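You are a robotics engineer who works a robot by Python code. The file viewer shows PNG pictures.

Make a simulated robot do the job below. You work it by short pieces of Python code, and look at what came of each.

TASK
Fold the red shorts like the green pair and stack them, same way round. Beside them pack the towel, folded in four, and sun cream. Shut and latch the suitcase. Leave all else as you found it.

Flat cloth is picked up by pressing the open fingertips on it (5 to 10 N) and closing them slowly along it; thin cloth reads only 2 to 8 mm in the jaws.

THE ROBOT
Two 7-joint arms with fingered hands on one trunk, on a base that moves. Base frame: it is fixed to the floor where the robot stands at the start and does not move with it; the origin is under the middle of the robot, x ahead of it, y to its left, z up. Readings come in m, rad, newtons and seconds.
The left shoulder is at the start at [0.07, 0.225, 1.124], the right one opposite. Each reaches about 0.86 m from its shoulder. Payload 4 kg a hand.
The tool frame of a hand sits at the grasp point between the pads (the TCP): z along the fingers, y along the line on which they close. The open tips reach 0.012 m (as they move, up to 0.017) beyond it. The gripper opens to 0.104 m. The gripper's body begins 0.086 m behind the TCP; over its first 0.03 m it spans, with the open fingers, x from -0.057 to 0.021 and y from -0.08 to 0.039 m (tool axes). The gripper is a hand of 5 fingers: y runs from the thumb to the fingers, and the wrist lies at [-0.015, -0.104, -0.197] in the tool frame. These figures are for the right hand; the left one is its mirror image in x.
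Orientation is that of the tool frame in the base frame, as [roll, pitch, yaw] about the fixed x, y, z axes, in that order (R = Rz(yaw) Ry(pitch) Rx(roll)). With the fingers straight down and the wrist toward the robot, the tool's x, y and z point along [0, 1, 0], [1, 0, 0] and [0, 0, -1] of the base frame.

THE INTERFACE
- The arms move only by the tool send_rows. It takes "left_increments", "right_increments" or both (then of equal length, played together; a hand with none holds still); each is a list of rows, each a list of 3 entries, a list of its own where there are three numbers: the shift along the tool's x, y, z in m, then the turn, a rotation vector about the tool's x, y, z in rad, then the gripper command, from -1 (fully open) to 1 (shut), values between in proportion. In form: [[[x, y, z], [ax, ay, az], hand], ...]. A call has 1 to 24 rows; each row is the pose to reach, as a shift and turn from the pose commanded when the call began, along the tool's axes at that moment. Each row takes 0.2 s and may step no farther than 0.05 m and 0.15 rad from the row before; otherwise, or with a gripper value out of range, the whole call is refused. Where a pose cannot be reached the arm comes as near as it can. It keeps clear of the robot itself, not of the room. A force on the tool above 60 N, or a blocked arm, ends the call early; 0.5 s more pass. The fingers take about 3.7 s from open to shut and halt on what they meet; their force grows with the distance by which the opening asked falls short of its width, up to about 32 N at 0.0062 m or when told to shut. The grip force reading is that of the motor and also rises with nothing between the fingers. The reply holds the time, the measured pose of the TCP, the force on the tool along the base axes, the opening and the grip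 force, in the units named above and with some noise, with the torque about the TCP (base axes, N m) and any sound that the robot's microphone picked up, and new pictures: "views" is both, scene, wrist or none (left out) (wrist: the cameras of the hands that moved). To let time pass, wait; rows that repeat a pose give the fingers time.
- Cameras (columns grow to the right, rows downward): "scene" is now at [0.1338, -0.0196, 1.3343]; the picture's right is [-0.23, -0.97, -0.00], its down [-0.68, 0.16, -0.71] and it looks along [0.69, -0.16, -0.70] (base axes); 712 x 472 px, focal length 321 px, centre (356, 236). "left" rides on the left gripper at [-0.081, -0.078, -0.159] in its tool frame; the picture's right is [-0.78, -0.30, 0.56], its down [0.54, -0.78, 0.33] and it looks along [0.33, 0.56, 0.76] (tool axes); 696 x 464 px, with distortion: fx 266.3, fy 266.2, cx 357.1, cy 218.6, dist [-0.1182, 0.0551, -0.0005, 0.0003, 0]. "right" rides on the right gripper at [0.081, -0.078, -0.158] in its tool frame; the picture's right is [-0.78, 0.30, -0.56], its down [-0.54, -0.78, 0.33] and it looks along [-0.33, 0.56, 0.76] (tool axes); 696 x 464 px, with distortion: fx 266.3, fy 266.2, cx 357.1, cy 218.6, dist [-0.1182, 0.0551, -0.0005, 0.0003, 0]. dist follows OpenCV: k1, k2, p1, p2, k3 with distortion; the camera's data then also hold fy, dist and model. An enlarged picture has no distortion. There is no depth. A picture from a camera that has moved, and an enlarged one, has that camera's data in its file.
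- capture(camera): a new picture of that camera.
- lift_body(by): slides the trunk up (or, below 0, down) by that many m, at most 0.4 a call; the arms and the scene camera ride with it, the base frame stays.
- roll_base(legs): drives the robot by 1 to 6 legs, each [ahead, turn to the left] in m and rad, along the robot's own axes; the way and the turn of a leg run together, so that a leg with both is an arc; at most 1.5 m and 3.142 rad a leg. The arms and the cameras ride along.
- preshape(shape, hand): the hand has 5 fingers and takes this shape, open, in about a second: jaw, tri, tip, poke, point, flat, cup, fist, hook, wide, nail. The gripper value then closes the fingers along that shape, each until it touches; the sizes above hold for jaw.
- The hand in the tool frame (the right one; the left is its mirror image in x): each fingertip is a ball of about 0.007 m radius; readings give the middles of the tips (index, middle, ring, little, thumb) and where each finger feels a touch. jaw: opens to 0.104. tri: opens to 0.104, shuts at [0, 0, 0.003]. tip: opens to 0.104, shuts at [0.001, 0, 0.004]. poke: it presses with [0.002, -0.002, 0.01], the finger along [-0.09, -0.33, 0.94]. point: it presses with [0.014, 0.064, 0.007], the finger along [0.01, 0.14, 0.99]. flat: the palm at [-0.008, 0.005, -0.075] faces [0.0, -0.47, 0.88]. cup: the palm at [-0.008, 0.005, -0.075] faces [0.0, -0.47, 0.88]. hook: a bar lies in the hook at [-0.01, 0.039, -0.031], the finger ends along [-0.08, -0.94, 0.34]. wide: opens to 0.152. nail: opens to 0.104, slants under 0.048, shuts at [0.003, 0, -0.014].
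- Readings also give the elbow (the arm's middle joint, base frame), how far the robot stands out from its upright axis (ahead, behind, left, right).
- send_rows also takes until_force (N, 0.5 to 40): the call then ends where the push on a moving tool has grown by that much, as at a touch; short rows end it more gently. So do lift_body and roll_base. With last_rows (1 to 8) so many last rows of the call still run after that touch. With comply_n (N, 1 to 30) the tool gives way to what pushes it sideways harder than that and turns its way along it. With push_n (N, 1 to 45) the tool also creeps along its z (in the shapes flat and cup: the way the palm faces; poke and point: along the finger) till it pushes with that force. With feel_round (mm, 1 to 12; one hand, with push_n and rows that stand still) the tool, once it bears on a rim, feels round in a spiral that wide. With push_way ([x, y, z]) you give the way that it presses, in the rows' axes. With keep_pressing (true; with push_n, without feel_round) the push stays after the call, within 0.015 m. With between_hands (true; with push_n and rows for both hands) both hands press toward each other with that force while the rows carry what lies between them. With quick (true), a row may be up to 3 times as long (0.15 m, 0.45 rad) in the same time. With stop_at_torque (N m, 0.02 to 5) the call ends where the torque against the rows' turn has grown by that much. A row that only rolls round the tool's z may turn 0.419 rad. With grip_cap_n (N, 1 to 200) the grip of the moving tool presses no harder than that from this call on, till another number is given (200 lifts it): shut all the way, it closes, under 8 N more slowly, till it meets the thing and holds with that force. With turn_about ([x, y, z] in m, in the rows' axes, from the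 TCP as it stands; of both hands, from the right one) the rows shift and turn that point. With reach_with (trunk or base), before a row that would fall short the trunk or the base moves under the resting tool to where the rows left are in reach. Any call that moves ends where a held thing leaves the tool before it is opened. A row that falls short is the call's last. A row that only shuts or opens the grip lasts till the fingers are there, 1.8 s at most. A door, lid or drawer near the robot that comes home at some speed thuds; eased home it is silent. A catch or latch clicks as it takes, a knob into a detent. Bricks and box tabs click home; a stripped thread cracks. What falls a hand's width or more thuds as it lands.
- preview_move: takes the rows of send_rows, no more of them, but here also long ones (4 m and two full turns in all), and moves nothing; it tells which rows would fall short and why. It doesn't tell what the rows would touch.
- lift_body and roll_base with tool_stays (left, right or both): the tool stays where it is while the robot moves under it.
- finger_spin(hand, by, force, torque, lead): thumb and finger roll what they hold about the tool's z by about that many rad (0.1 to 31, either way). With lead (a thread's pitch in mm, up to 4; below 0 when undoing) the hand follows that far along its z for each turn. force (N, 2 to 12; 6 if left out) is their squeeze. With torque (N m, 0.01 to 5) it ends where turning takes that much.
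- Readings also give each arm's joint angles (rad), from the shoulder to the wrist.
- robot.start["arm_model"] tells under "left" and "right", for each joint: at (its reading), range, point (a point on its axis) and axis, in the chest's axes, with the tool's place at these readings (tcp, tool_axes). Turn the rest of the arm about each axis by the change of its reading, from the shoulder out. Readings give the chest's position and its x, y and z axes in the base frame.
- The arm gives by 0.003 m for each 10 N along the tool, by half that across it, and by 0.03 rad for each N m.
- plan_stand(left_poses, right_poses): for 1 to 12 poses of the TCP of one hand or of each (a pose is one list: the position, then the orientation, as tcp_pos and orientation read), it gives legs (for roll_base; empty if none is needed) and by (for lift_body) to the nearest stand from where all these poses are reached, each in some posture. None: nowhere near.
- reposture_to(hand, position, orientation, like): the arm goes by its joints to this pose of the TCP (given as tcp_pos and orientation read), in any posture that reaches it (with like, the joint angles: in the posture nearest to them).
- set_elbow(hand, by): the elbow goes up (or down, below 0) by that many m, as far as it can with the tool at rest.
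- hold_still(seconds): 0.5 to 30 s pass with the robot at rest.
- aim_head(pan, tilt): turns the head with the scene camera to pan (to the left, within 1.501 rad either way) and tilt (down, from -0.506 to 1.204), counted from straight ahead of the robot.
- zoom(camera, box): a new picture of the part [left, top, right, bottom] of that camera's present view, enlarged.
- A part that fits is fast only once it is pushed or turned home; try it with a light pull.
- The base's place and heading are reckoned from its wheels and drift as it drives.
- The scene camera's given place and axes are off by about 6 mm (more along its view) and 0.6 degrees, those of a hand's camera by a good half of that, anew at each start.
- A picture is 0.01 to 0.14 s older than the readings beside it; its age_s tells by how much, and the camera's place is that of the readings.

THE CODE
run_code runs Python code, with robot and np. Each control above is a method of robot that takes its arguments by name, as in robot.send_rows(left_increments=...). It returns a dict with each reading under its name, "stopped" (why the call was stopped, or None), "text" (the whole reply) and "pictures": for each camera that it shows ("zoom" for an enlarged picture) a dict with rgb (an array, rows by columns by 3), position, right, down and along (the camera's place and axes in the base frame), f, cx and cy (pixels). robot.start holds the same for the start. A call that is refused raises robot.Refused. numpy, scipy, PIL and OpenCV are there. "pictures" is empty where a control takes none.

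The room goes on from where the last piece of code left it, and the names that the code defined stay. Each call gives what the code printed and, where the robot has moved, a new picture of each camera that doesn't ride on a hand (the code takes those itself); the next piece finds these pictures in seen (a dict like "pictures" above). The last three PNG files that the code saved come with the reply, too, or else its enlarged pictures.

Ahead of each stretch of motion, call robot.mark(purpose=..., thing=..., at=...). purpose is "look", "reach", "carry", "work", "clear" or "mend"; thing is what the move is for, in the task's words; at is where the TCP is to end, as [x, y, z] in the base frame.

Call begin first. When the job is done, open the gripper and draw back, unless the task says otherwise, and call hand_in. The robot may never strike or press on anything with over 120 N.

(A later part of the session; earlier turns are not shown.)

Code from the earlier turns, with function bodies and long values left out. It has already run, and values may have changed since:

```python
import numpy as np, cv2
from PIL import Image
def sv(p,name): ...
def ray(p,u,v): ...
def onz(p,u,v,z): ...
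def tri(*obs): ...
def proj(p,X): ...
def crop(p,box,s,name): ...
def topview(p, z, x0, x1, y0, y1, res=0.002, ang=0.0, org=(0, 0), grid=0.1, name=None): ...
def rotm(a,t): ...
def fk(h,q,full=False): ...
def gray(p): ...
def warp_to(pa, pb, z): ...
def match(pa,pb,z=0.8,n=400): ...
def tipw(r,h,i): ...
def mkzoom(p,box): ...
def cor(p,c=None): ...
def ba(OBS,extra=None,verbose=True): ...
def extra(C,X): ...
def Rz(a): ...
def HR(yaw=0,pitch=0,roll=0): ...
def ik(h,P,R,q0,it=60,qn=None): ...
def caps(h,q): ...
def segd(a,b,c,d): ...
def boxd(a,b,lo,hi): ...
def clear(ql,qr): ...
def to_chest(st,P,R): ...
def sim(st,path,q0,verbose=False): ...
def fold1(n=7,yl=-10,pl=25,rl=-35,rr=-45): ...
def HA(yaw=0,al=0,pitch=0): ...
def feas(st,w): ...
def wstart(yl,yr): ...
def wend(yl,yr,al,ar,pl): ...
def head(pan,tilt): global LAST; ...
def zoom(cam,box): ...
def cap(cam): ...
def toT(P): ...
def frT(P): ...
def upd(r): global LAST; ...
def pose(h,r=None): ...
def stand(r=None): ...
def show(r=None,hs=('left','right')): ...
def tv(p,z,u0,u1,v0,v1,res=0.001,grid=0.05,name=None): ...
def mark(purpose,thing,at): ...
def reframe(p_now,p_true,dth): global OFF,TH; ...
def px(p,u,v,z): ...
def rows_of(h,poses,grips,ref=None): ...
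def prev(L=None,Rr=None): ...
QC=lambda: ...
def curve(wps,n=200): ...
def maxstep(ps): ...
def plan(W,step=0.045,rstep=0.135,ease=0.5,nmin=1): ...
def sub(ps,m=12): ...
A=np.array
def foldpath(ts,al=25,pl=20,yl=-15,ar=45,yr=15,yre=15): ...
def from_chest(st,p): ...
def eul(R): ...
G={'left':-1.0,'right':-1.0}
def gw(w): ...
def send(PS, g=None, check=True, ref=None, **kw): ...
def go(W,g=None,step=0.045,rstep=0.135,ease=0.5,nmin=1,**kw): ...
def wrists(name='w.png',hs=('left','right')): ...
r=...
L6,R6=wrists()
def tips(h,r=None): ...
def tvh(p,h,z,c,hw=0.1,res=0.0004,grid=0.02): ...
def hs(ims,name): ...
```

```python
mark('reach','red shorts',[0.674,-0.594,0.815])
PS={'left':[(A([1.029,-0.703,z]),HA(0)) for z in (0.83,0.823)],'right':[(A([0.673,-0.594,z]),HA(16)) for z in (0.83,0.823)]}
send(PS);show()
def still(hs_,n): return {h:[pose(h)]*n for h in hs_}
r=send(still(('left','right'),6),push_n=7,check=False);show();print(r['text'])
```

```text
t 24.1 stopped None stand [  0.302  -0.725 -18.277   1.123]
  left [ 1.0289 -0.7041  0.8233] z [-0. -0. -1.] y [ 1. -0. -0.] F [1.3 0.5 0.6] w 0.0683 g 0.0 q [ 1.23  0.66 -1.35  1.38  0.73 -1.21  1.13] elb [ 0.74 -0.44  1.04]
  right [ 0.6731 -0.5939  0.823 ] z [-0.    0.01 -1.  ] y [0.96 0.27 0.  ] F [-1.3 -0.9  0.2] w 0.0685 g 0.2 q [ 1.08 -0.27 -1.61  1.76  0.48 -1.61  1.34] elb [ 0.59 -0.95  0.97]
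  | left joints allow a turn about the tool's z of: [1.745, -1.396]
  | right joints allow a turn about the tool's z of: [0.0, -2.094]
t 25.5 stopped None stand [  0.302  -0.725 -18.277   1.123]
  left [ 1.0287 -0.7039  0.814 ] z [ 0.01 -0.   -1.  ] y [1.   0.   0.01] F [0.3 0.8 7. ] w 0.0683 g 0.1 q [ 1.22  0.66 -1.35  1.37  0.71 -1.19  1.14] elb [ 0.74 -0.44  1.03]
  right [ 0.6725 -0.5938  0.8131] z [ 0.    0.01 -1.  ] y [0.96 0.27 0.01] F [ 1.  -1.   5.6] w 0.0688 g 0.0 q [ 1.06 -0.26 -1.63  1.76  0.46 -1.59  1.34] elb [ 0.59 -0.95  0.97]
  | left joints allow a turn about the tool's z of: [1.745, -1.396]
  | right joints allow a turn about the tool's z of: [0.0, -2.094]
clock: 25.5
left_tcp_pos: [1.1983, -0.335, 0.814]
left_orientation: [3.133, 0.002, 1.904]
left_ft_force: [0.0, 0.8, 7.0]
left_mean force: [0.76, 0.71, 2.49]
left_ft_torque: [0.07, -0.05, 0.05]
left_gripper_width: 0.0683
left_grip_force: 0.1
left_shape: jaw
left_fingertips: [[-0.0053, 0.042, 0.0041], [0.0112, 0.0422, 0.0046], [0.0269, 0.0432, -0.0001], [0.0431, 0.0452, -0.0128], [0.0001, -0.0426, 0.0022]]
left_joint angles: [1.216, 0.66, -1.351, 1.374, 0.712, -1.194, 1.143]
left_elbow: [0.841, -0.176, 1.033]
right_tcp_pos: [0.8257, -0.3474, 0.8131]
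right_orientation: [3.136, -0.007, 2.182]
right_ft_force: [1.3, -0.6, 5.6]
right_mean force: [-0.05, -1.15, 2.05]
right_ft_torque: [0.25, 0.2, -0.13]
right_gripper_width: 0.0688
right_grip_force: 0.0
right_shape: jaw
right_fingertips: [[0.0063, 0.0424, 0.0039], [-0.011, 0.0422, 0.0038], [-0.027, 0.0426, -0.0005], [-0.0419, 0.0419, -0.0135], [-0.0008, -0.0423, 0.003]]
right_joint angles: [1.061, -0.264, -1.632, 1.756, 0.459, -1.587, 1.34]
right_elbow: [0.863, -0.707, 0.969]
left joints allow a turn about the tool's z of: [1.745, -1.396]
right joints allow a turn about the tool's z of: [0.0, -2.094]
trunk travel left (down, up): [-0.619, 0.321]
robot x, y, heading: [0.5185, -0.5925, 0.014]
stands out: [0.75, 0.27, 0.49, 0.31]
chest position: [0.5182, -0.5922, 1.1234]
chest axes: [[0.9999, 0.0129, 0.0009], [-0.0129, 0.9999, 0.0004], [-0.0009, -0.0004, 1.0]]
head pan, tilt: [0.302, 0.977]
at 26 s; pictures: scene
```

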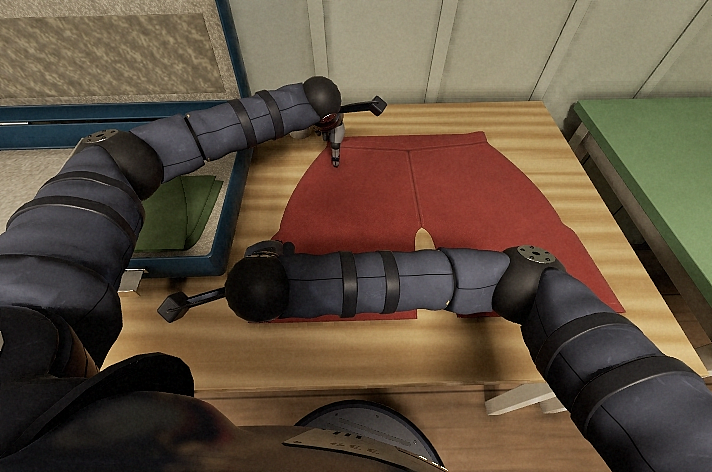

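```python
mark('work','red shorts',pose('right')[0])
gl=list(np.linspace(gw(0.07),1,15)[1:])+[1,1]
r=send(still(('left','right'),16),g={'left':gl,'right':gl},push_n=7,check=False);show();print(r['left_fingertips'],r['right_fingertips']);L7,R7=wrists()
```

```text
STOPPED stopped in row 16 (left hand): the held thing left the tool; the commanded pose is now the measured one
t 33.5 stopped stopped in row 16 (left hand): the held thing left the tool; the commanded pose is now the measured one stand [  0.302  -0.725 -18.277   1.123]
  left [ 1.0295 -0.7037  0.8151] z [ 0.01 -0.01 -1.  ] y [1.   0.   0.01] F [-0.4  0.4  4.7] w 0.0 g 0.1 q [ 1.22  0.66 -1.35  1.38  0.71 -1.19  1.14] elb [ 0.74 -0.44  1.03]
  right [ 0.6727 -0.5941  0.8133] z [ 0.01  0.01 -1.  ] y [0.96 0.28 0.01] F [-0.4 -2.5  2.2] w 0.0085 g 32.2 q [ 1.06 -0.26 -1.63  1.76  0.45 -1.59  1.34] elb [ 0.59 -0.95  0.97]
  | left joints allow a turn about the tool's z of: [1.745, -1.396]
  | right joints allow a turn about the tool's z of: [0.175, -2.094]
  | stopped in row 16 (left hand): the held thing left the tool; the commanded pose is now the measured one
[[-0.0059, 0.0088, 0.0047], [0.0113, 0.005, 0.0048], [0.0276, -0.0004, 0.0011], [0.0427, 0.0027, -0.0133], [0.0012, 0.0008, 0.0019]] [[0.0058, 0.0126, 0.0044], [-0.0113, 0.013, 0.0024], [-0.0279, 0.0094, 0.0008], [-0.0434, 0.0086, -0.0125], [0.0025, -0.002, 0.0001]]
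at 34 s; pictures: scene, w.png
```

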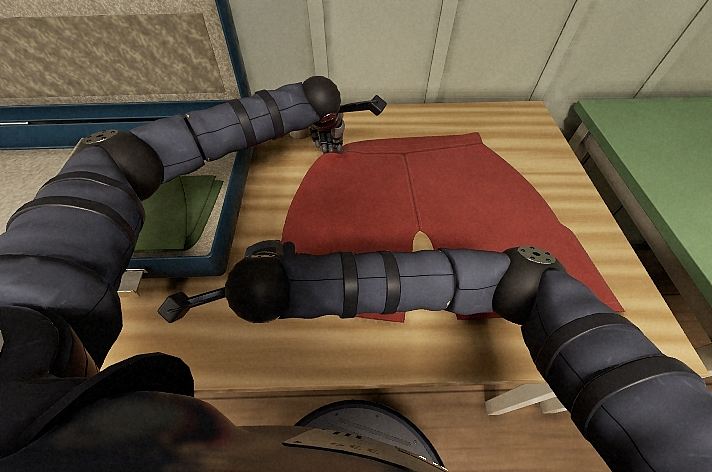

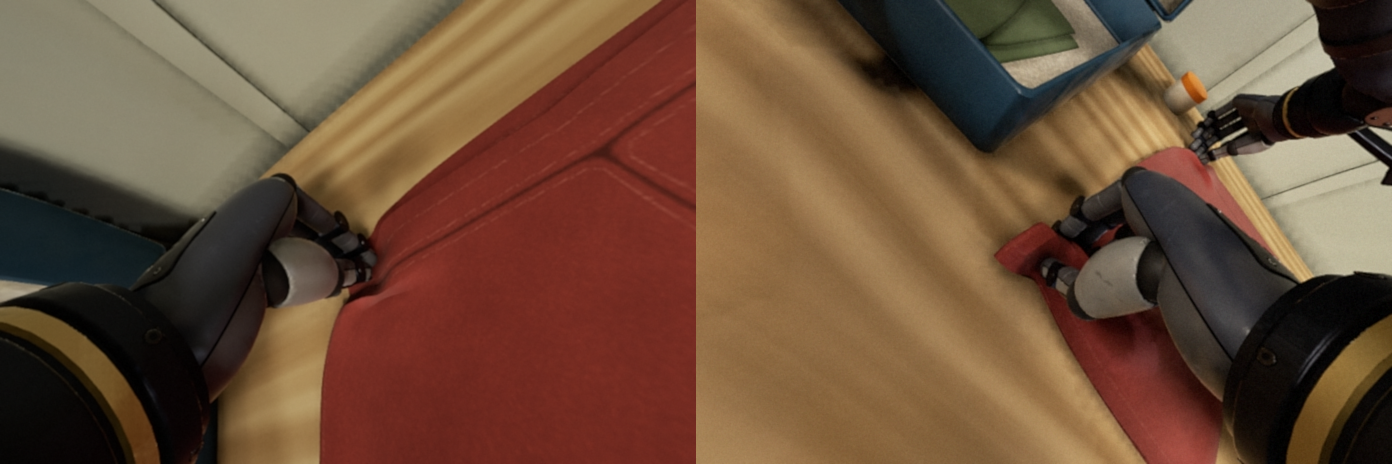

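```python
a=zoom('left',[270,170,450,330]);b=zoom('right',[270,190,450,330]);c=zoom('right',[450,90,570,210]);d=zoom('scene',[270,100,420,200])
hs([a['rgb'],b['rgb']],'a.png');hs([c['rgb'],d['rgb']],'b.png')
S7=cap('scene')
hs([tv(S7,0.806,0.55,1.2,-1.25,-0.5),tvh(L7,'left',0.806,(1.02,-0.72),hw=0.12)],'c.png')
```

```text
at 34 s; pictures: a.png, b.png, c.png
```

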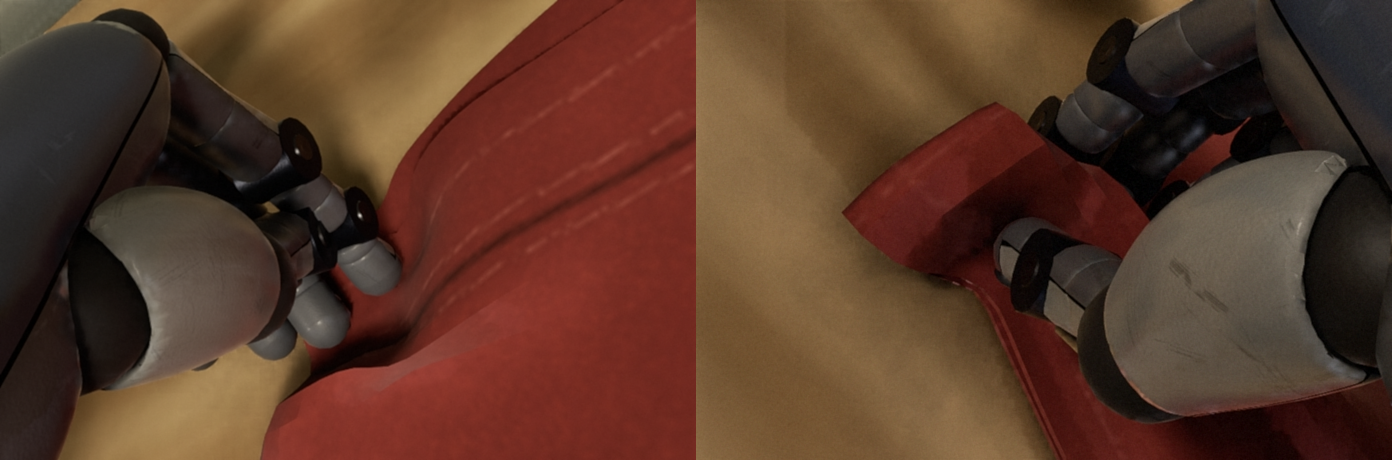

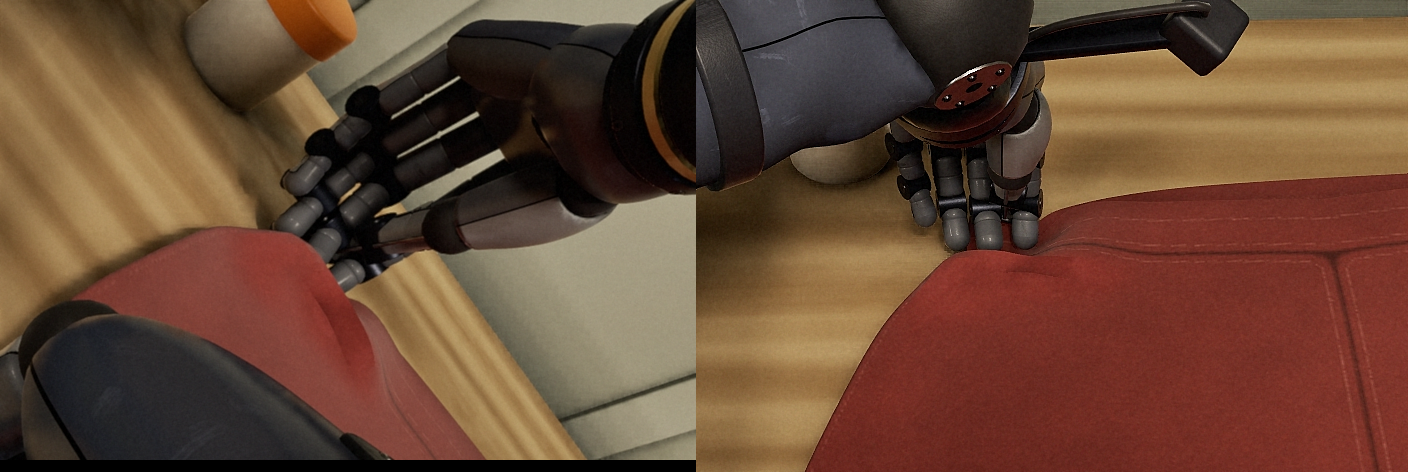

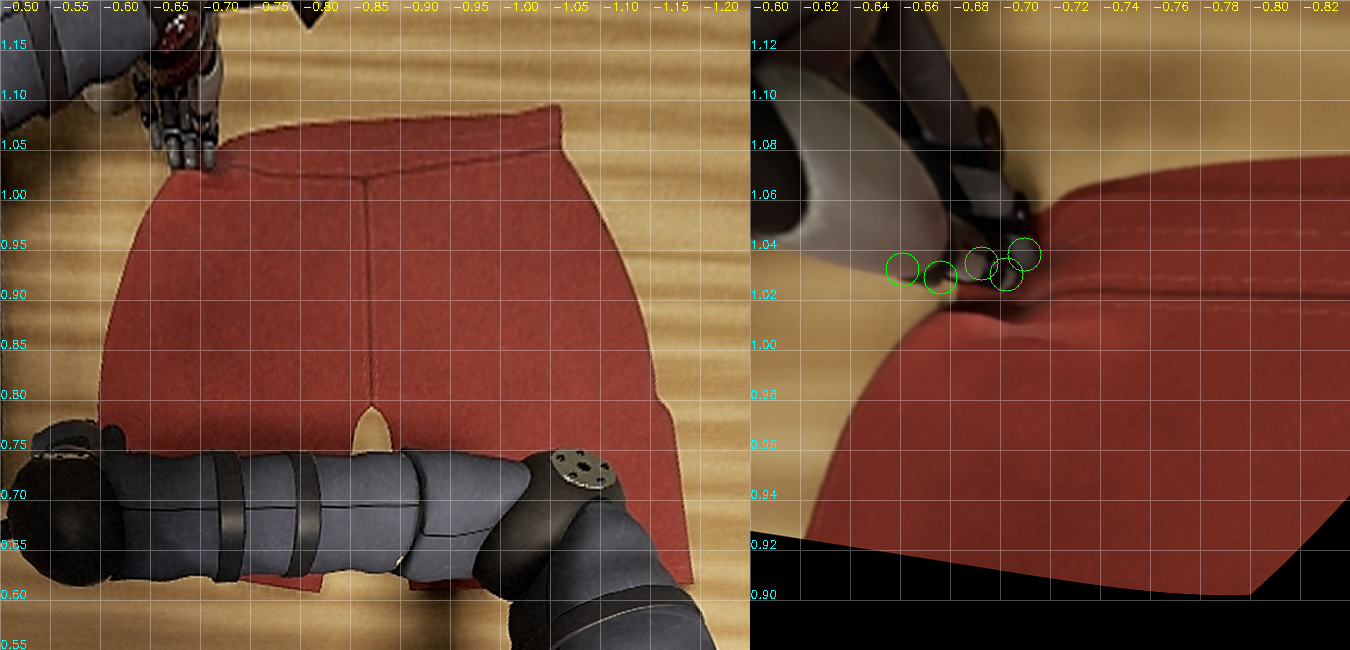

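```python
mark('mend','red shorts',[1.019,-0.703,0.816])
P0,R0_=pose('left')
n=6
PS={'left':[(P0+(A([1.019,-0.703,0.8155])-P0)*(k+1)/n,HA(0,0,1.5)) for k in range(n)]+[(A([1.019,-0.703,0.8155]),HA(0,0,1.5))]}
r=send(PS,g={'left':-1},grip_cap_n=16)
if r['left_gripper_width']<0.1: r=send(still(('left',),1),g={'left':-1},check=False)
show();print(r['left_fingertips']);L8=cap('left');a=zoom('left',[250,150,490,390]);hs([a['rgb'],tvh(L8,'left',0.806,(1.02,-0.72),hw=0.12)],'c.png')
```

```text
t 36.9 stopped None stand [  0.302  -0.725 -18.277   1.123]
  left [ 1.0189 -0.7033  0.8131] z [ 0.02  0.   -1.  ] y [1.   0.   0.02] F [0.2 0.  0.4] w 0.0955 g 0.0 q [ 1.2   0.68 -1.35  1.43  0.69 -1.22  1.18] elb [ 0.74 -0.43  1.03]
  right [ 0.6731 -0.5939  0.8138] z [ 0.01  0.01 -1.  ] y [0.96 0.28 0.01] F [-0.8 -1.6  3.9] w 0.0032 g 32.1 q [ 1.06 -0.26 -1.63  1.76  0.46 -1.59  1.34] elb [ 0.59 -0.95  0.97]
  | left joints allow a turn about the tool's z of: [1.92, -1.571]
[[-0.0057, 0.0579, 0.0032], [0.0117, 0.0591, 0.0042], [0.0277, 0.0599, 0.0001], [0.044, 0.0569, -0.0197], [-0.0001, -0.058, 0.0018]]
at 38 s; pictures: scene, c.png
```

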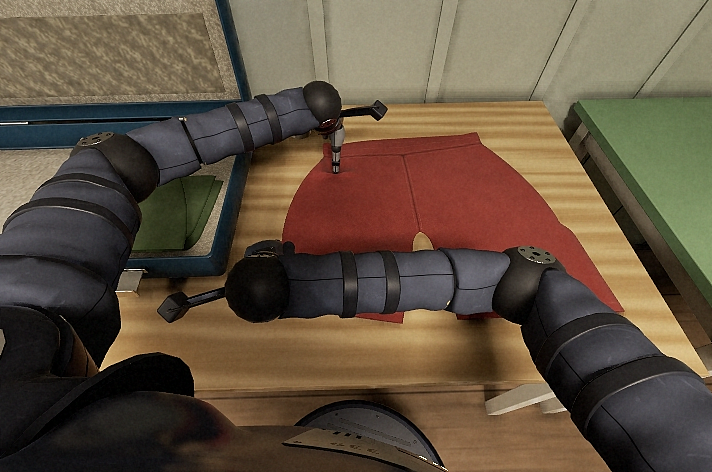

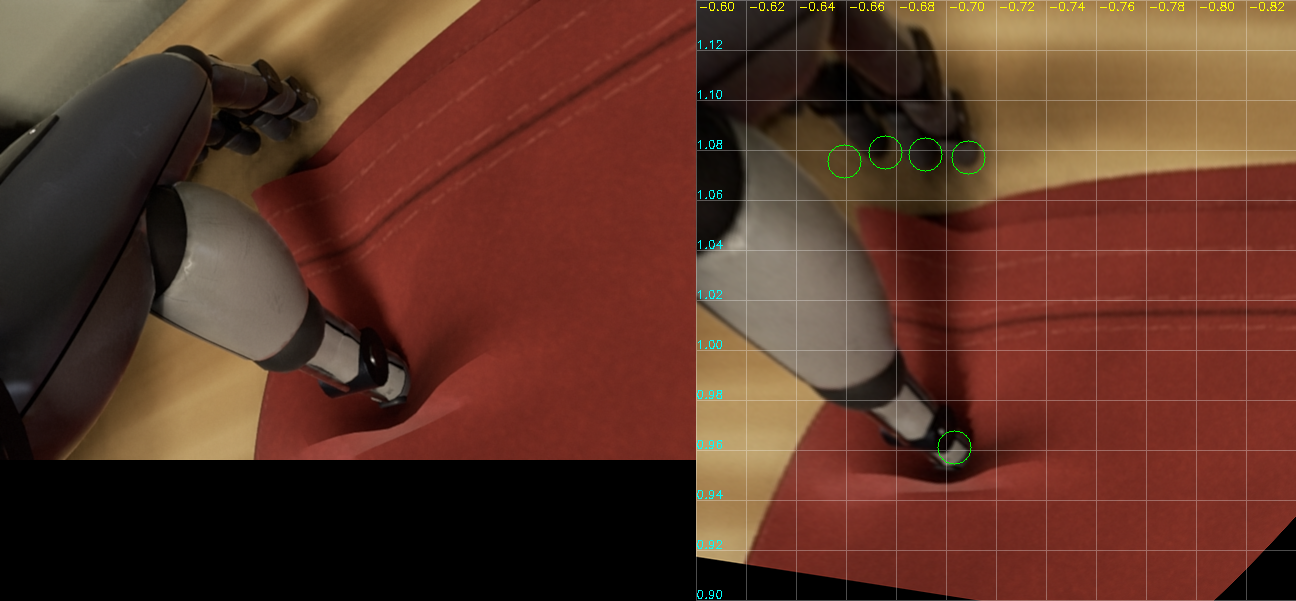

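```python
b=zoom('right',[270,190,450,330]);c=zoom('right',[440,80,580,220]);hs([b['rgb'],c['rgb']],'a.png');print(LAST['right_fingertips'],LAST['right_gripper_width'],LAST['right_grip_force']);print(LAST['text'])
```

```text
[[0.0095, 0.0116, 0.0048], [-0.0124, 0.0128, 0.0039], [-0.028, 0.0049, -0.0002], [-0.0434, 0.0075, -0.0122], [-0.0002, 0.0005, -0.0011]] 0.0032 32.1
clock: 36.9
left_tcp_pos: [1.1889, -0.3377, 0.8131]
left_orientation: [3.126, -0.004, 1.904]
left_ft_force: [0.2, 0.1, 0.4]
left_mean force: [0.25, 0.07, 0.19]
left_ft_torque: [0.22, 0.1, -0.03]
left_gripper_width: 0.0955
left_grip_force: 0.0
left_shape: jaw
left_fingertips: [[-0.0057, 0.0579, 0.0032], [0.0117, 0.0591, 0.0042], [0.0277, 0.0599, 0.0001], [0.044, 0.0569, -0.0197], [-0.0001, -0.058, 0.0018]]
left_joint angles: [1.203, 0.677, -1.349, 1.429, 0.686, -1.216, 1.175]
left_elbow: [0.837, -0.171, 1.031]
right_tcp_pos: [0.8263, -0.3473, 0.8138]
right_orientation: [3.133, -0.007, 2.183]
right_ft_force: [-0.2, -1.8, 3.9]
right_mean force: [-0.21, -1.79, 3.89]
right_ft_torque: [0.43, 0.06, -0.04]
right_gripper_width: 0.0032
right_grip_force: 32.1
right_shape: jaw
right_fingertips: [[0.0095, 0.0116, 0.0048], [-0.0124, 0.0128, 0.0039], [-0.028, 0.0049, -0.0002], [-0.0434, 0.0075, -0.0122], [-0.0002, 0.0005, -0.0011]]
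right_joint angles: [1.058, -0.262, -1.628, 1.758, 0.456, -1.59, 1.337]
right_elbow: [0.863, -0.708, 0.969]
left joints allow a turn about the tool's z of: [1.92, -1.571]
trunk travel left (down, up): [-0.618, 0.322]
robot x, y, heading: [0.5184, -0.5925, 0.014]
stands out: [0.74, 0.27, 0.49, 0.31]
chest position: [0.5188, -0.5918, 1.1233]
chest axes: [[0.9999, 0.0129, 0.0003], [-0.0129, 0.9999, 0.0001], [-0.0003, -0.0001, 1.0]]
head pan, tilt: [0.302, 0.977]
at 40 s; pictures: a.png
```

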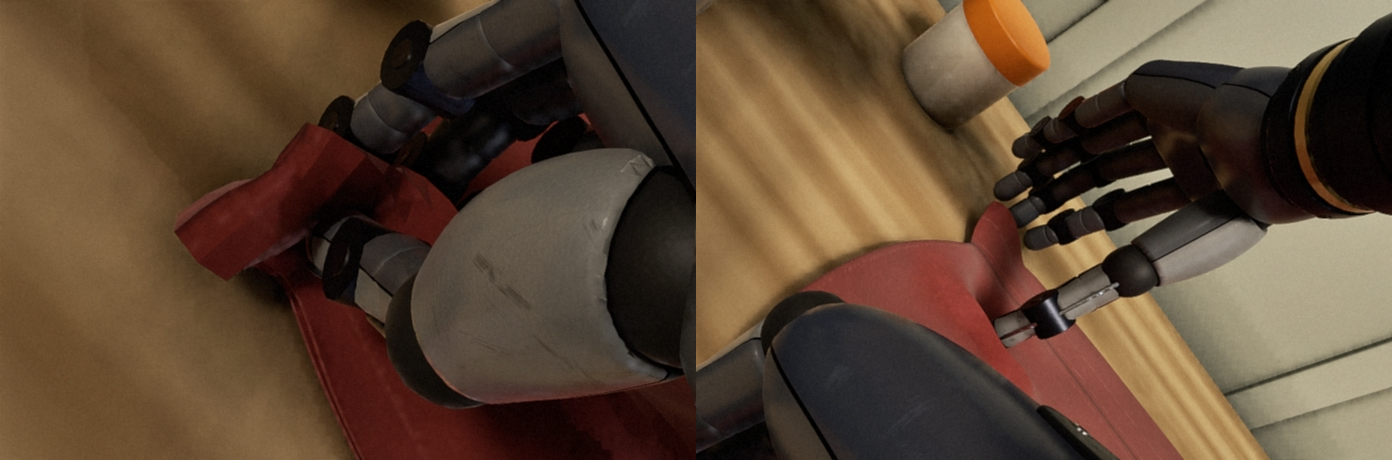

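```python
mark('mend','red shorts',[0.985,-0.695,0.835])
r=go({'left':[(A([1.015,-0.702,0.838]),HA(0,0,1.5)),(A([0.985,-0.695,0.842]),HA(0,0,1.5))]},step=0.02)
show();L8=cap('left');a=zoom('left',[250,150,490,390]);hs([a['rgb'],tvh(L8,'left',0.808,(1.0,-0.72),hw=0.12)],'c.png')
```

```text
t 41.6 stopped None stand [  0.302  -0.725 -18.277   1.123]
  left [ 0.9853 -0.6945  0.8419] z [ 0.04  0.   -1.  ] y [1.   0.   0.04] F [ 1.   0.3 -0.4] w 0.0991 g 0.0 q [ 1.21  0.76 -1.32  1.64  0.67 -1.32  1.24] elb [ 0.73 -0.4   1.04]
  right [ 0.6732 -0.5939  0.8138] z [ 0.01  0.01 -1.  ] y [0.96 0.28 0.01] F [-0.9 -1.7  4.3] w 0.0032 g 32.1 q [ 1.06 -0.26 -1.63  1.76  0.46 -1.59  1.34] elb [ 0.59 -0.95  0.97]
  | left joints allow a turn about the tool's z of: [2.443, -2.094]
at 42 s; pictures: scene, c.png
```

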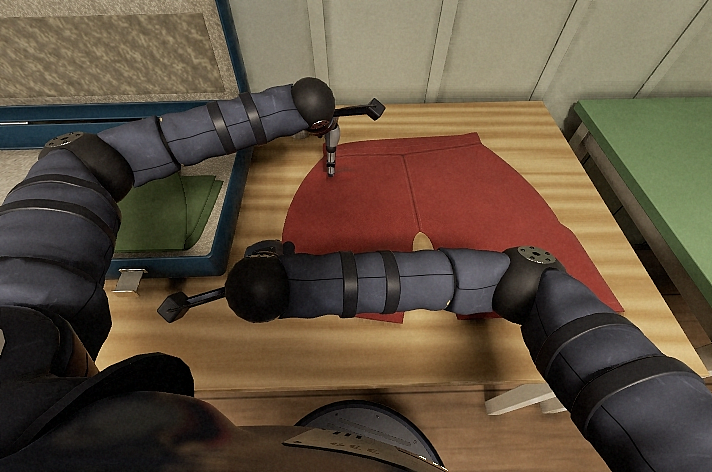

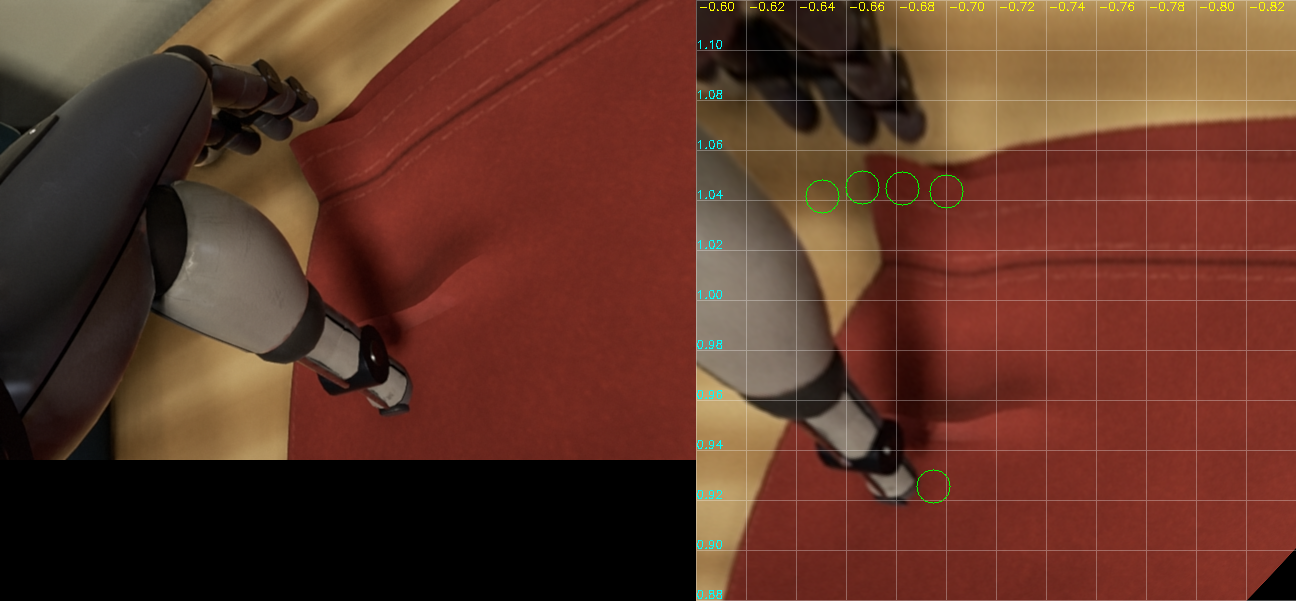

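```python
mark('mend','red shorts',[0.977,-0.697,0.813])
send({'left':[(A([0.979,-0.696,0.83]),HA(0,0,1.3)),(A([0.977,-0.697,0.819]),HA(0,0,1.3))]})
r=send(still(('left',),5),push_n=8,check=False);show(hs=('left',));print(r['left_ft_torque'])
gl=list(np.linspace(-1,1,11)[1:])
r=send(still(('left',),10),g={'left':gl},push_n=8,check=False,grip_cap_n=16);show();print(r['left_fingertips'],r['right_fingertips'])
a=zoom('left',[250,150,490,390]);b=zoom('scene',[270,100,420,200]);hs([a['rgb'],b['rgb']],'c.png')
```

```text
t 43.6 stopped None stand [  0.302  -0.725 -18.277   1.123]
  left [ 0.9772 -0.6976  0.8124] z [ 0.03 -0.   -1.  ] y [1.   0.   0.03] F [0.1 1.2 7.7] w 0.0989 g 0.1 q [ 1.18  0.76 -1.37  1.63  0.64 -1.28  1.29] elb [ 0.73 -0.4   1.03]
  | left joints allow a turn about the tool's z of: [2.269, -2.094]
[-0.05, 0.09, 0.12]
t 46.7 stopped None stand [  0.302  -0.725 -18.277   1.123]
  left [ 0.9767 -0.6991  0.8129] z [ 0.02 -0.01 -1.  ] y [ 1.   -0.    0.02] F [-3.5  1.2  9.1] w 0.0186 g 16.3 q [ 1.17  0.76 -1.36  1.63  0.65 -1.28  1.28] elb [ 0.73 -0.41  1.03]
  right [ 0.6745 -0.5949  0.8139] z [ 0.01  0.01 -1.  ] y [0.96 0.28 0.01] F [ 4.5 -1.9  3.8] w 0.003 g 32.3 q [ 1.06 -0.26 -1.63  1.76  0.45 -1.59  1.33] elb [ 0.59 -0.95  0.97]
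  | left joints allow a turn about the tool's z of: [2.269, -2.094]
[[-0.0057, 0.0093, 0.0014], [0.0111, 0.0163, 0.0022], [0.028, 0.0124, 0.0011], [0.0433, 0.0151, -0.012], [-0.0002, -0.01, 0.001]] [[0.0095, 0.0116, 0.0048], [-0.0124, 0.0128, 0.0039], [-0.0276, 0.0046, 0.0008], [-0.0434, 0.0075, -0.0122], [0.0006, 0.001, -0.0012]]
at 47 s; pictures: scene, c.png
```

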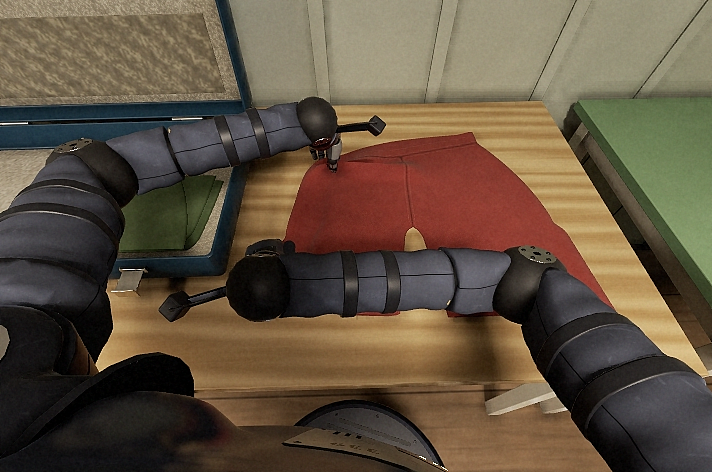

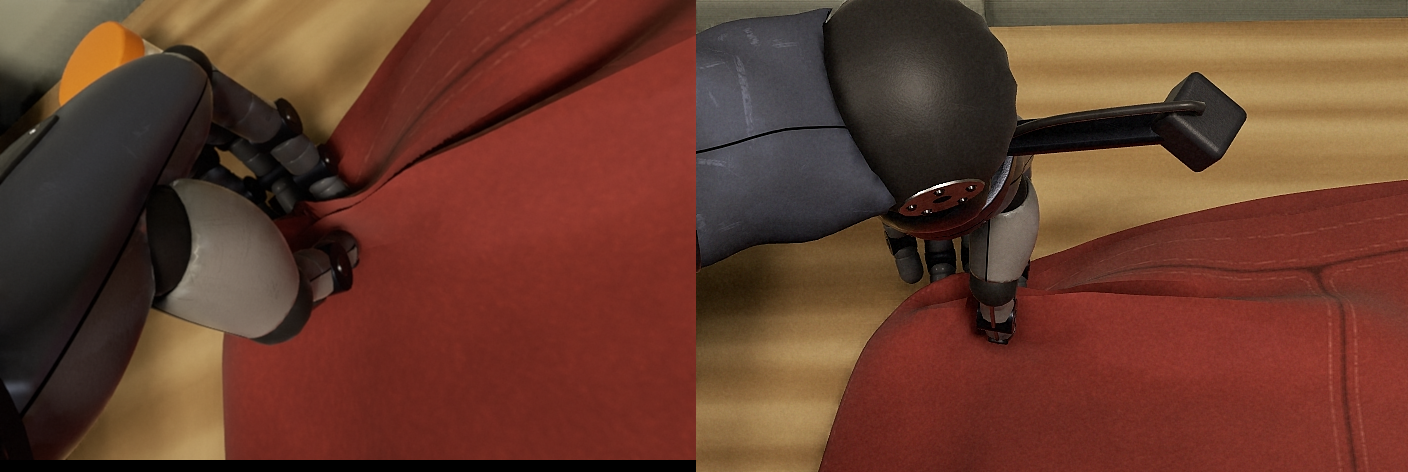

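```python
mark('work','red shorts',[0.70,-0.76,0.96])
r=go({'left':[(A([0.975,-0.703,0.85]),HA(0,0,2)),(A([0.98,-0.735,0.895]),HA(-2,3,4)),(A([0.985,-0.79,0.925]),HA(-4,6,7))],
      'right':[(A([0.688,-0.602,0.86]),HA(16)),(A([0.695,-0.66,0.925]),HA(16,5)),(A([0.70,-0.75,0.97]),HA(15,14))]},step=0.025,grip_cap_n=18)
show();L9,R9=wrists()
```

```text
t 49.8 stopped None stand [  0.302  -0.725 -18.277   1.124]
  left [ 0.9856 -0.7886  0.9182] z [ 0.12  0.1  -0.99] y [ 0.99 -0.08  0.11] F [-0.2  1.2 -1.1] w 0.0035 g 17.9 q [ 1.39  0.51 -1.37  1.53  0.66 -1.5   1.19] elb [ 0.76 -0.49  1.07]
  right [ 0.6998 -0.7495  0.9681] z [-0.01  0.24 -0.97] y [0.97 0.25 0.05] F [-0.5 -0.8 -2. ] w 0.0018 g 18.3 q [ 1.42  0.31 -1.35  2.18  0.95 -1.38  1.34] elb [ 0.57 -1.14  1.08]
  | left joints allow a turn about the tool's z of: [2.269, -1.571]
  | right joints allow a turn about the tool's z of: [2.269, -2.443]
at 51 s; pictures: scene, w.png
```

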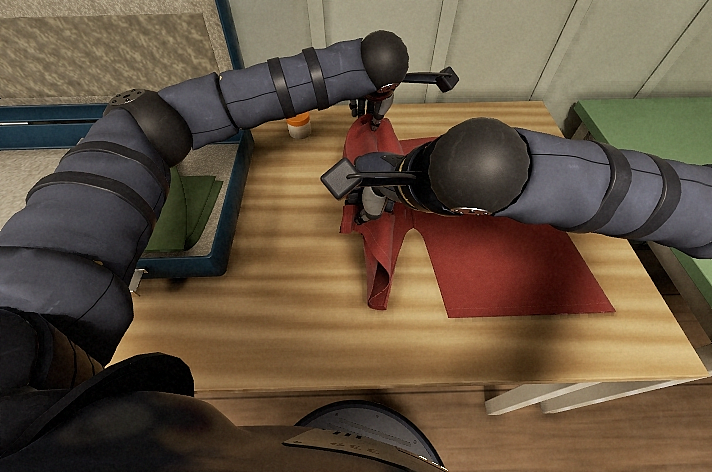

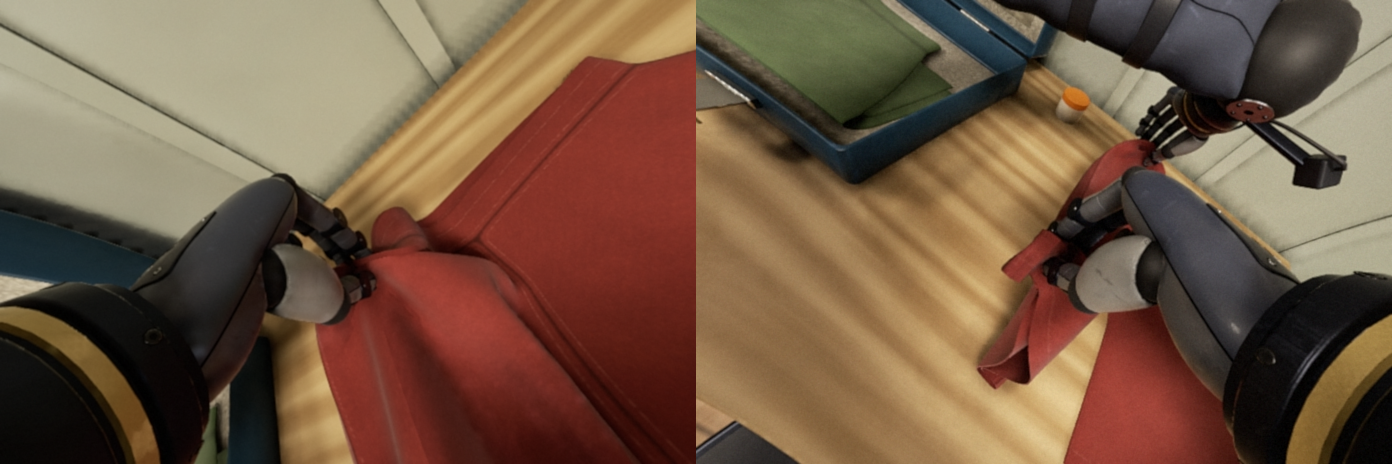

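```python
S9=cap('scene')
a=zoom('left',[280,150,560,380]);b=zoom('right',[400,110,520,200]);c=zoom('scene',[310,90,470,320]);d=zoom('right',[260,200,440,400])
hs([a['rgb'],b['rgb']],'a.png');hs([c['rgb'],d['rgb']],'b.png')
hs([tv(S9,0.806,0.55,1.2,-1.25,-0.65),tv(L9,0.806,0.55,1.2,-1.25,-0.65)],'c.png')
print(LAST['left_gripper_width'])
```

```text
0.0035
at 51 s; pictures: a.png, b.png, c.png
```

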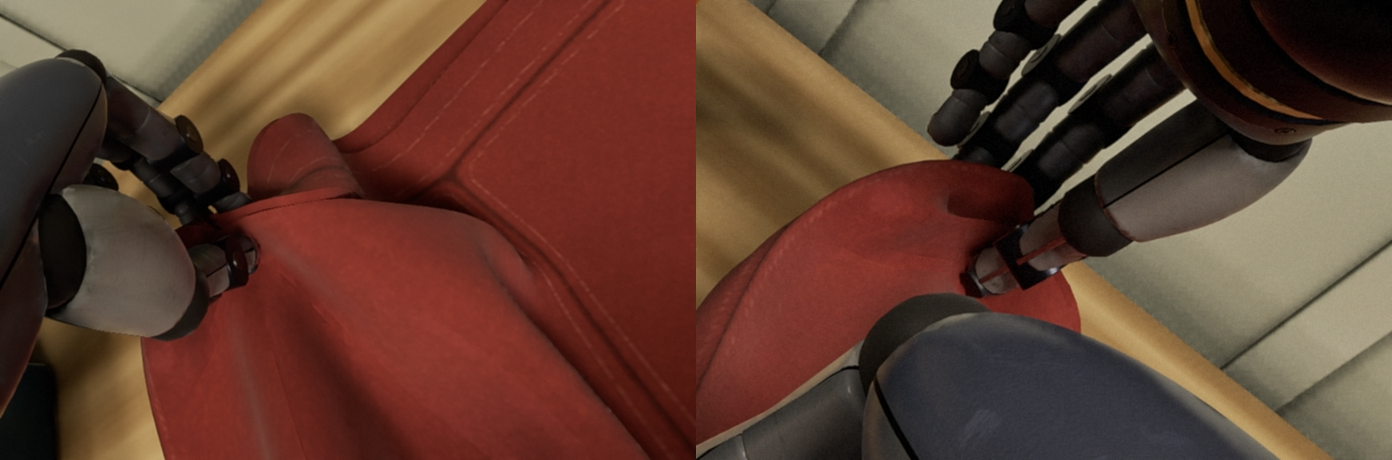

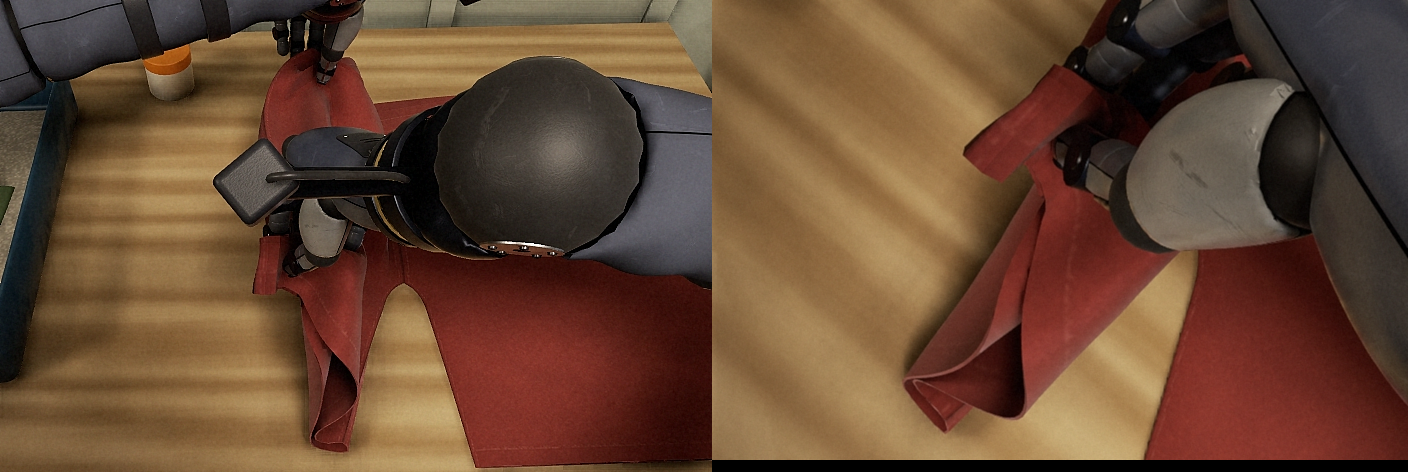

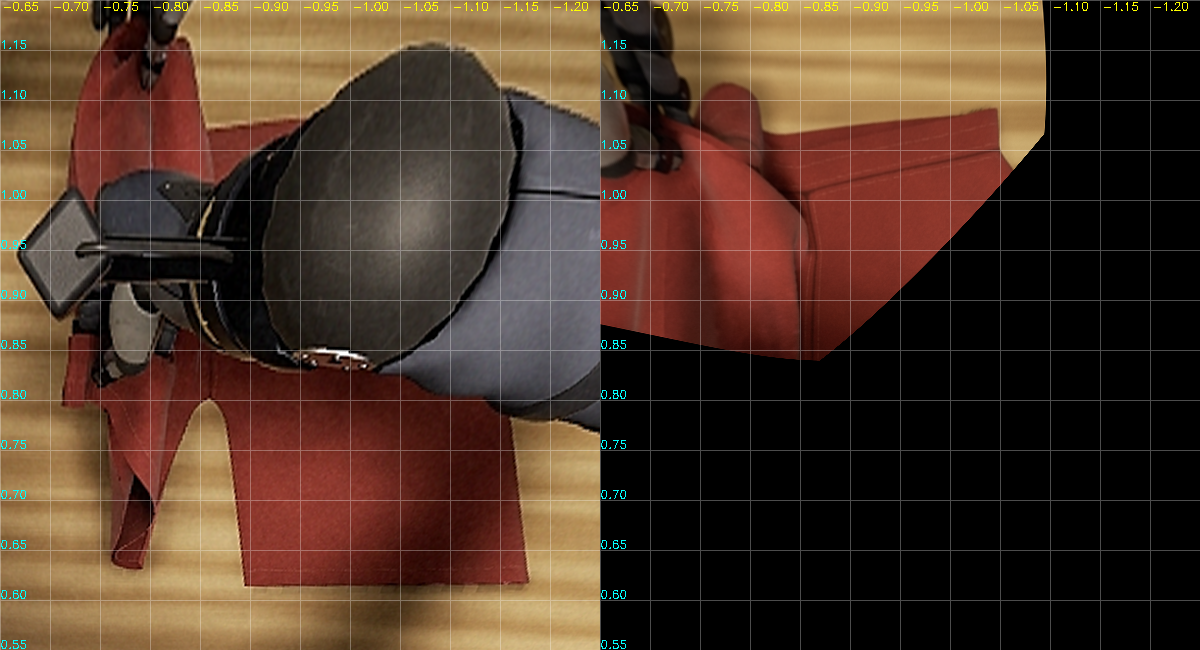

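```python
s1=stand()
midL=(A([0.985,-0.885,0.928]),HA(-12,18,5));midR=(A([0.70,-0.94,0.985]),HA(8,28))
for hd in (-48,-53,-58):
  for yl,al,pl,ar,yr in ((-30,50,0,52,0),(-20,45,10,55,-5),(-30,60,5,60,-10)):
    endL=(A([0.99,-1.015,0.842]),HA(yl,al,pl));endR=(A([0.703,-1.13,0.853]),HA(yr,ar))
    q=QC();m1,q=sim(s1,[{'left':midL,'right':midR}],q)
    st=(s1[0],s1[1],hd,s1[3]);m2,q=sim(st,[{'left':midL,'right':midR}],q)
    cl=curve([midL,endL]);cr=curve([midR,endR])
    m3,q=sim(st,[{'left':cl(s),'right':cr(s)} for s in np.linspace(0.2,1,5)],q)
    print(hd,(yl,al,pl,ar,yr),np.round(m2,3),np.round(m3,3),[round(np.linalg.norm(np.diff(fk(h,q[h],True)[2][[1,5]],axis=0)),3) for h in q])
```

```text
-48 (-30, 50, 0, 52, 0) [0.    0.45  0.308 0.112 0.193] [0.001 0.641 0.09  0.115 0.221] [np.float64(0.641), np.float64(0.579)]
-48 (-20, 45, 10, 55, -5) [0.    0.45  0.308 0.112 0.193] [0.    0.597 0.305 0.106 0.223] [np.float64(0.597), np.float64(0.578)]
-48 (-30, 60, 5, 60, -10) [0.    0.45  0.308 0.112 0.193] [0.015 0.638 0.28  0.103 0.221] [np.float64(0.638), np.float64(0.583)]
-53 (-30, 50, 0, 52, 0) [0.    0.458 0.303 0.112 0.186] [0.    0.622 0.285 0.115 0.211] [np.float64(0.622), np.float64(0.598)]
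-53 (-20, 45, 10, 55, -5) [0.    0.458 0.303 0.112 0.186] [0.    0.598 0.29  0.106 0.211] [np.float64(0.578), np.float64(0.598)]
-53 (-30, 60, 5, 60, -10) [0.    0.458 0.303 0.112 0.186] [0.    0.63  0.261 0.108 0.21 ] [np.float64(0.63), np.float64(0.603)]
-58 (-30, 50, 0, 52, 0) [0.    0.477 0.309 0.112 0.18 ] [0.    0.618 0.269 0.115 0.201] [np.float64(0.604), np.float64(0.618)]
-58 (-20, 45, 10, 55, -5) [0.    0.477 0.309 0.112 0.18 ] [0.    0.618 0.276 0.106 0.201] [np.float64(0.559), np.float64(0.618)]
-58 (-30, 60, 5, 60, -10) [0.    0.477 0.309 0.112 0.18 ] [0.    0.622 0.241 0.108 0.2  ] [np.float64(0.611), np.float64(0.622)]
at 51 s; pictures: none, as the robot has not moved
```

```python
mark('work','red shorts',[0.703,-1.13,0.853])
r=go({'left':[(A([0.985,-0.84,0.927]),HA(-8,12,6)),midL],'right':[(A([0.70,-0.85,0.988]),HA(12,21)),midR]},step=0.03);show()
if r and not r['stopped']:
    r=upd(robot.roll_base(legs=[[0,np.radians(-52-stand()[2])]],tool_stays='both'));show()
    S10=head(0.55,0.95)
    L10,R10=wrists()
```

```text
t 52.9 stopped None stand [  0.302  -0.725 -18.277   1.122]
  left [ 0.9847 -0.8858  0.928 ] z [ 0.09  0.29 -0.95] y [ 0.97 -0.22  0.02] F [-2.2  0.1 -0.3] w 0.0028 g 18.1 q [ 1.48  0.13 -1.41  1.09  0.7  -1.54  0.93] elb [ 0.76 -0.62  1.1 ]
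  right [ 0.7005 -0.94    0.9842] z [ 0.    0.47 -0.88] y [0.99 0.12 0.07] F [ 2. -1. -1.] w 0.0018 g 18.0 q [ 1.26  1.02 -1.14  2.23  1.35 -0.98  0.93] elb [ 0.39 -1.27  1.07]
  | left joints allow a turn about the tool's z of: [1.396, -0.873]
  | right joints allow a turn about the tool's z of: [2.967, -3.665]
t 59.0 stopped None stand [  0.303  -0.724 -51.566   1.123]
  left [ 0.9865 -0.8805  0.9281] z [ 0.09  0.29 -0.95] y [ 0.97 -0.22  0.02] F [-2.9 -0.3 -0.5] w 0.0025 g 18.3 q [ 1.38  1.1  -1.34  1.78  0.77 -1.73  1.15] elb [ 0.85 -0.59  1.1 ]
  right [ 0.7022 -0.9369  0.9836] z [-0.    0.47 -0.88] y [0.99 0.13 0.07] F [ 0.1 -0.8 -1.8] w 0.0018 g 18.0 q [ 1.36  0.18 -1.26  1.7   1.48 -1.02  0.56] elb [ 0.34 -1.2   1.06]
at 60 s; pictures: scene, w.png
```

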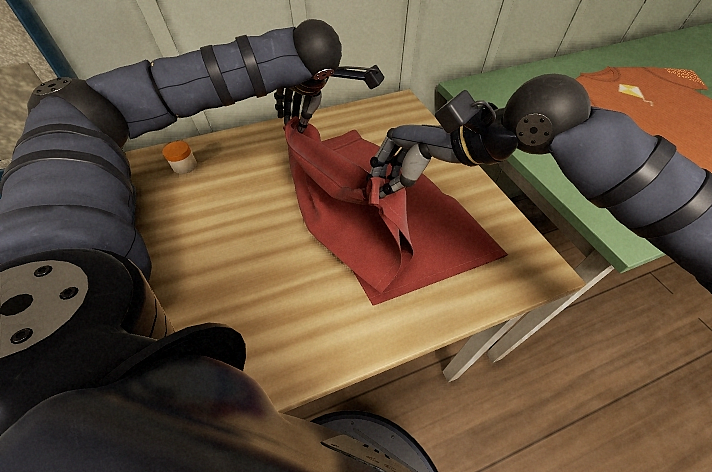

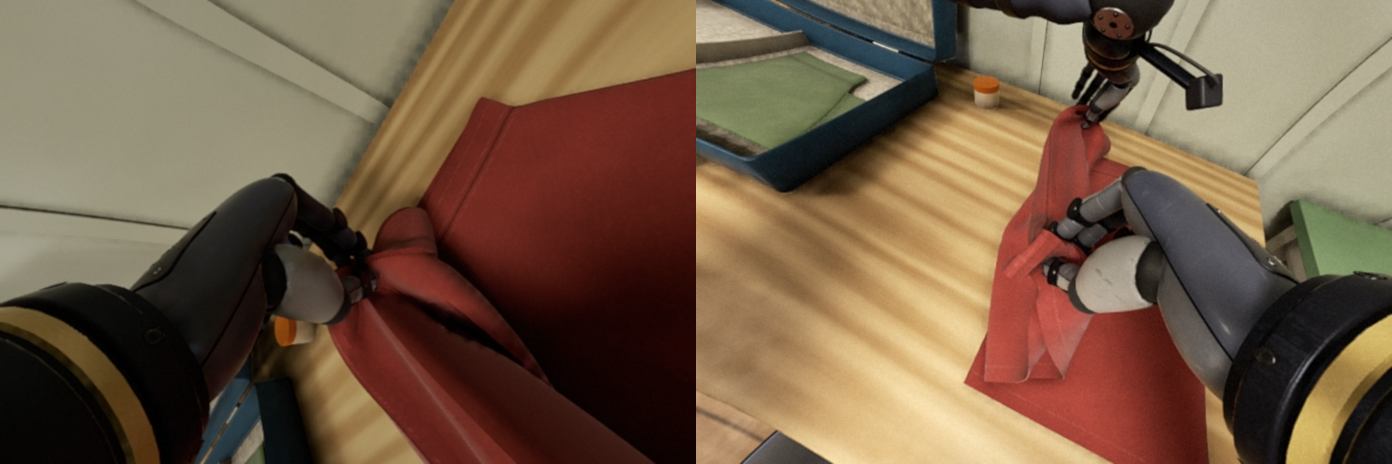

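```python
for n,q in dict(hemRi=(372,305),hemR=(507,256),wRt=(355,129),tabFR=(584,287),tabBR=(410,90)).items(): print(n,px(S10,*q,0.806 if 'tab' not in n else 0.801))
print(px(L10,482,97,0.812),px(L10,514,105,0.81),px(R10,964-696,382,0.806))
r=go({'left':[(A([0.985,-0.94,0.905]),HA(-18,33,6)),(A([0.985,-0.985,0.868]),HA(-23,48,7))],
      'right':[(A([0.703,-1.03,0.95]),HA(2,42)),(A([0.705,-1.10,0.885]),HA(-3,54))]},step=0.025);show()
L11,R11=wrists();S11=cap('scene');a=zoom('scene',[270,100,520,320]);hs([a['rgb'],tv(S11,0.81,0.55,1.2,-1.25,-0.75)],'a.png')
```

```text
hemRi [ 0.6168 -0.8925  0.806 ]
hemR [ 0.6186 -1.1729  0.806 ]
wRt [ 1.0993 -1.04    0.806 ]
tabFR [ 0.5155 -1.2659  0.801 ]
tabBR [ 1.2282 -1.2666  0.801 ]
[ 1.0873 -1.0396  0.812 ] [ 1.0505 -1.0448  0.81  ] [ 0.6147 -0.8949  0.806 ]
t 62.8 stopped None stand [  0.303  -0.724 -51.566   1.122]
  left [ 0.984  -0.9854  0.8678] z [ 0.11  0.71 -0.7 ] y [ 0.91 -0.35 -0.2 ] F [-3.6 -1.4  0.6] w 0.0025 g 17.9 q [ 1.4   0.53 -1.52  1.1   0.69 -1.79  0.72] elb [ 0.82 -0.77  1.07]
  right [ 0.7049 -1.1005  0.8852] z [-0.    0.81 -0.59] y [ 1.   -0.03 -0.04] F [ 1.2  1.5 -0.4] w 0.0018 g 18.2 q [ 1.09  0.25 -1.08  1.1   1.94 -1.13 -0.  ] elb [ 0.3  -1.19  0.98]
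  | left joints allow a turn about the tool's z of: [1.396, -1.047]
  | right joints allow a turn about the tool's z of: [1.92, -0.698]
at 63 s; pictures: scene, w.png, a.png
```

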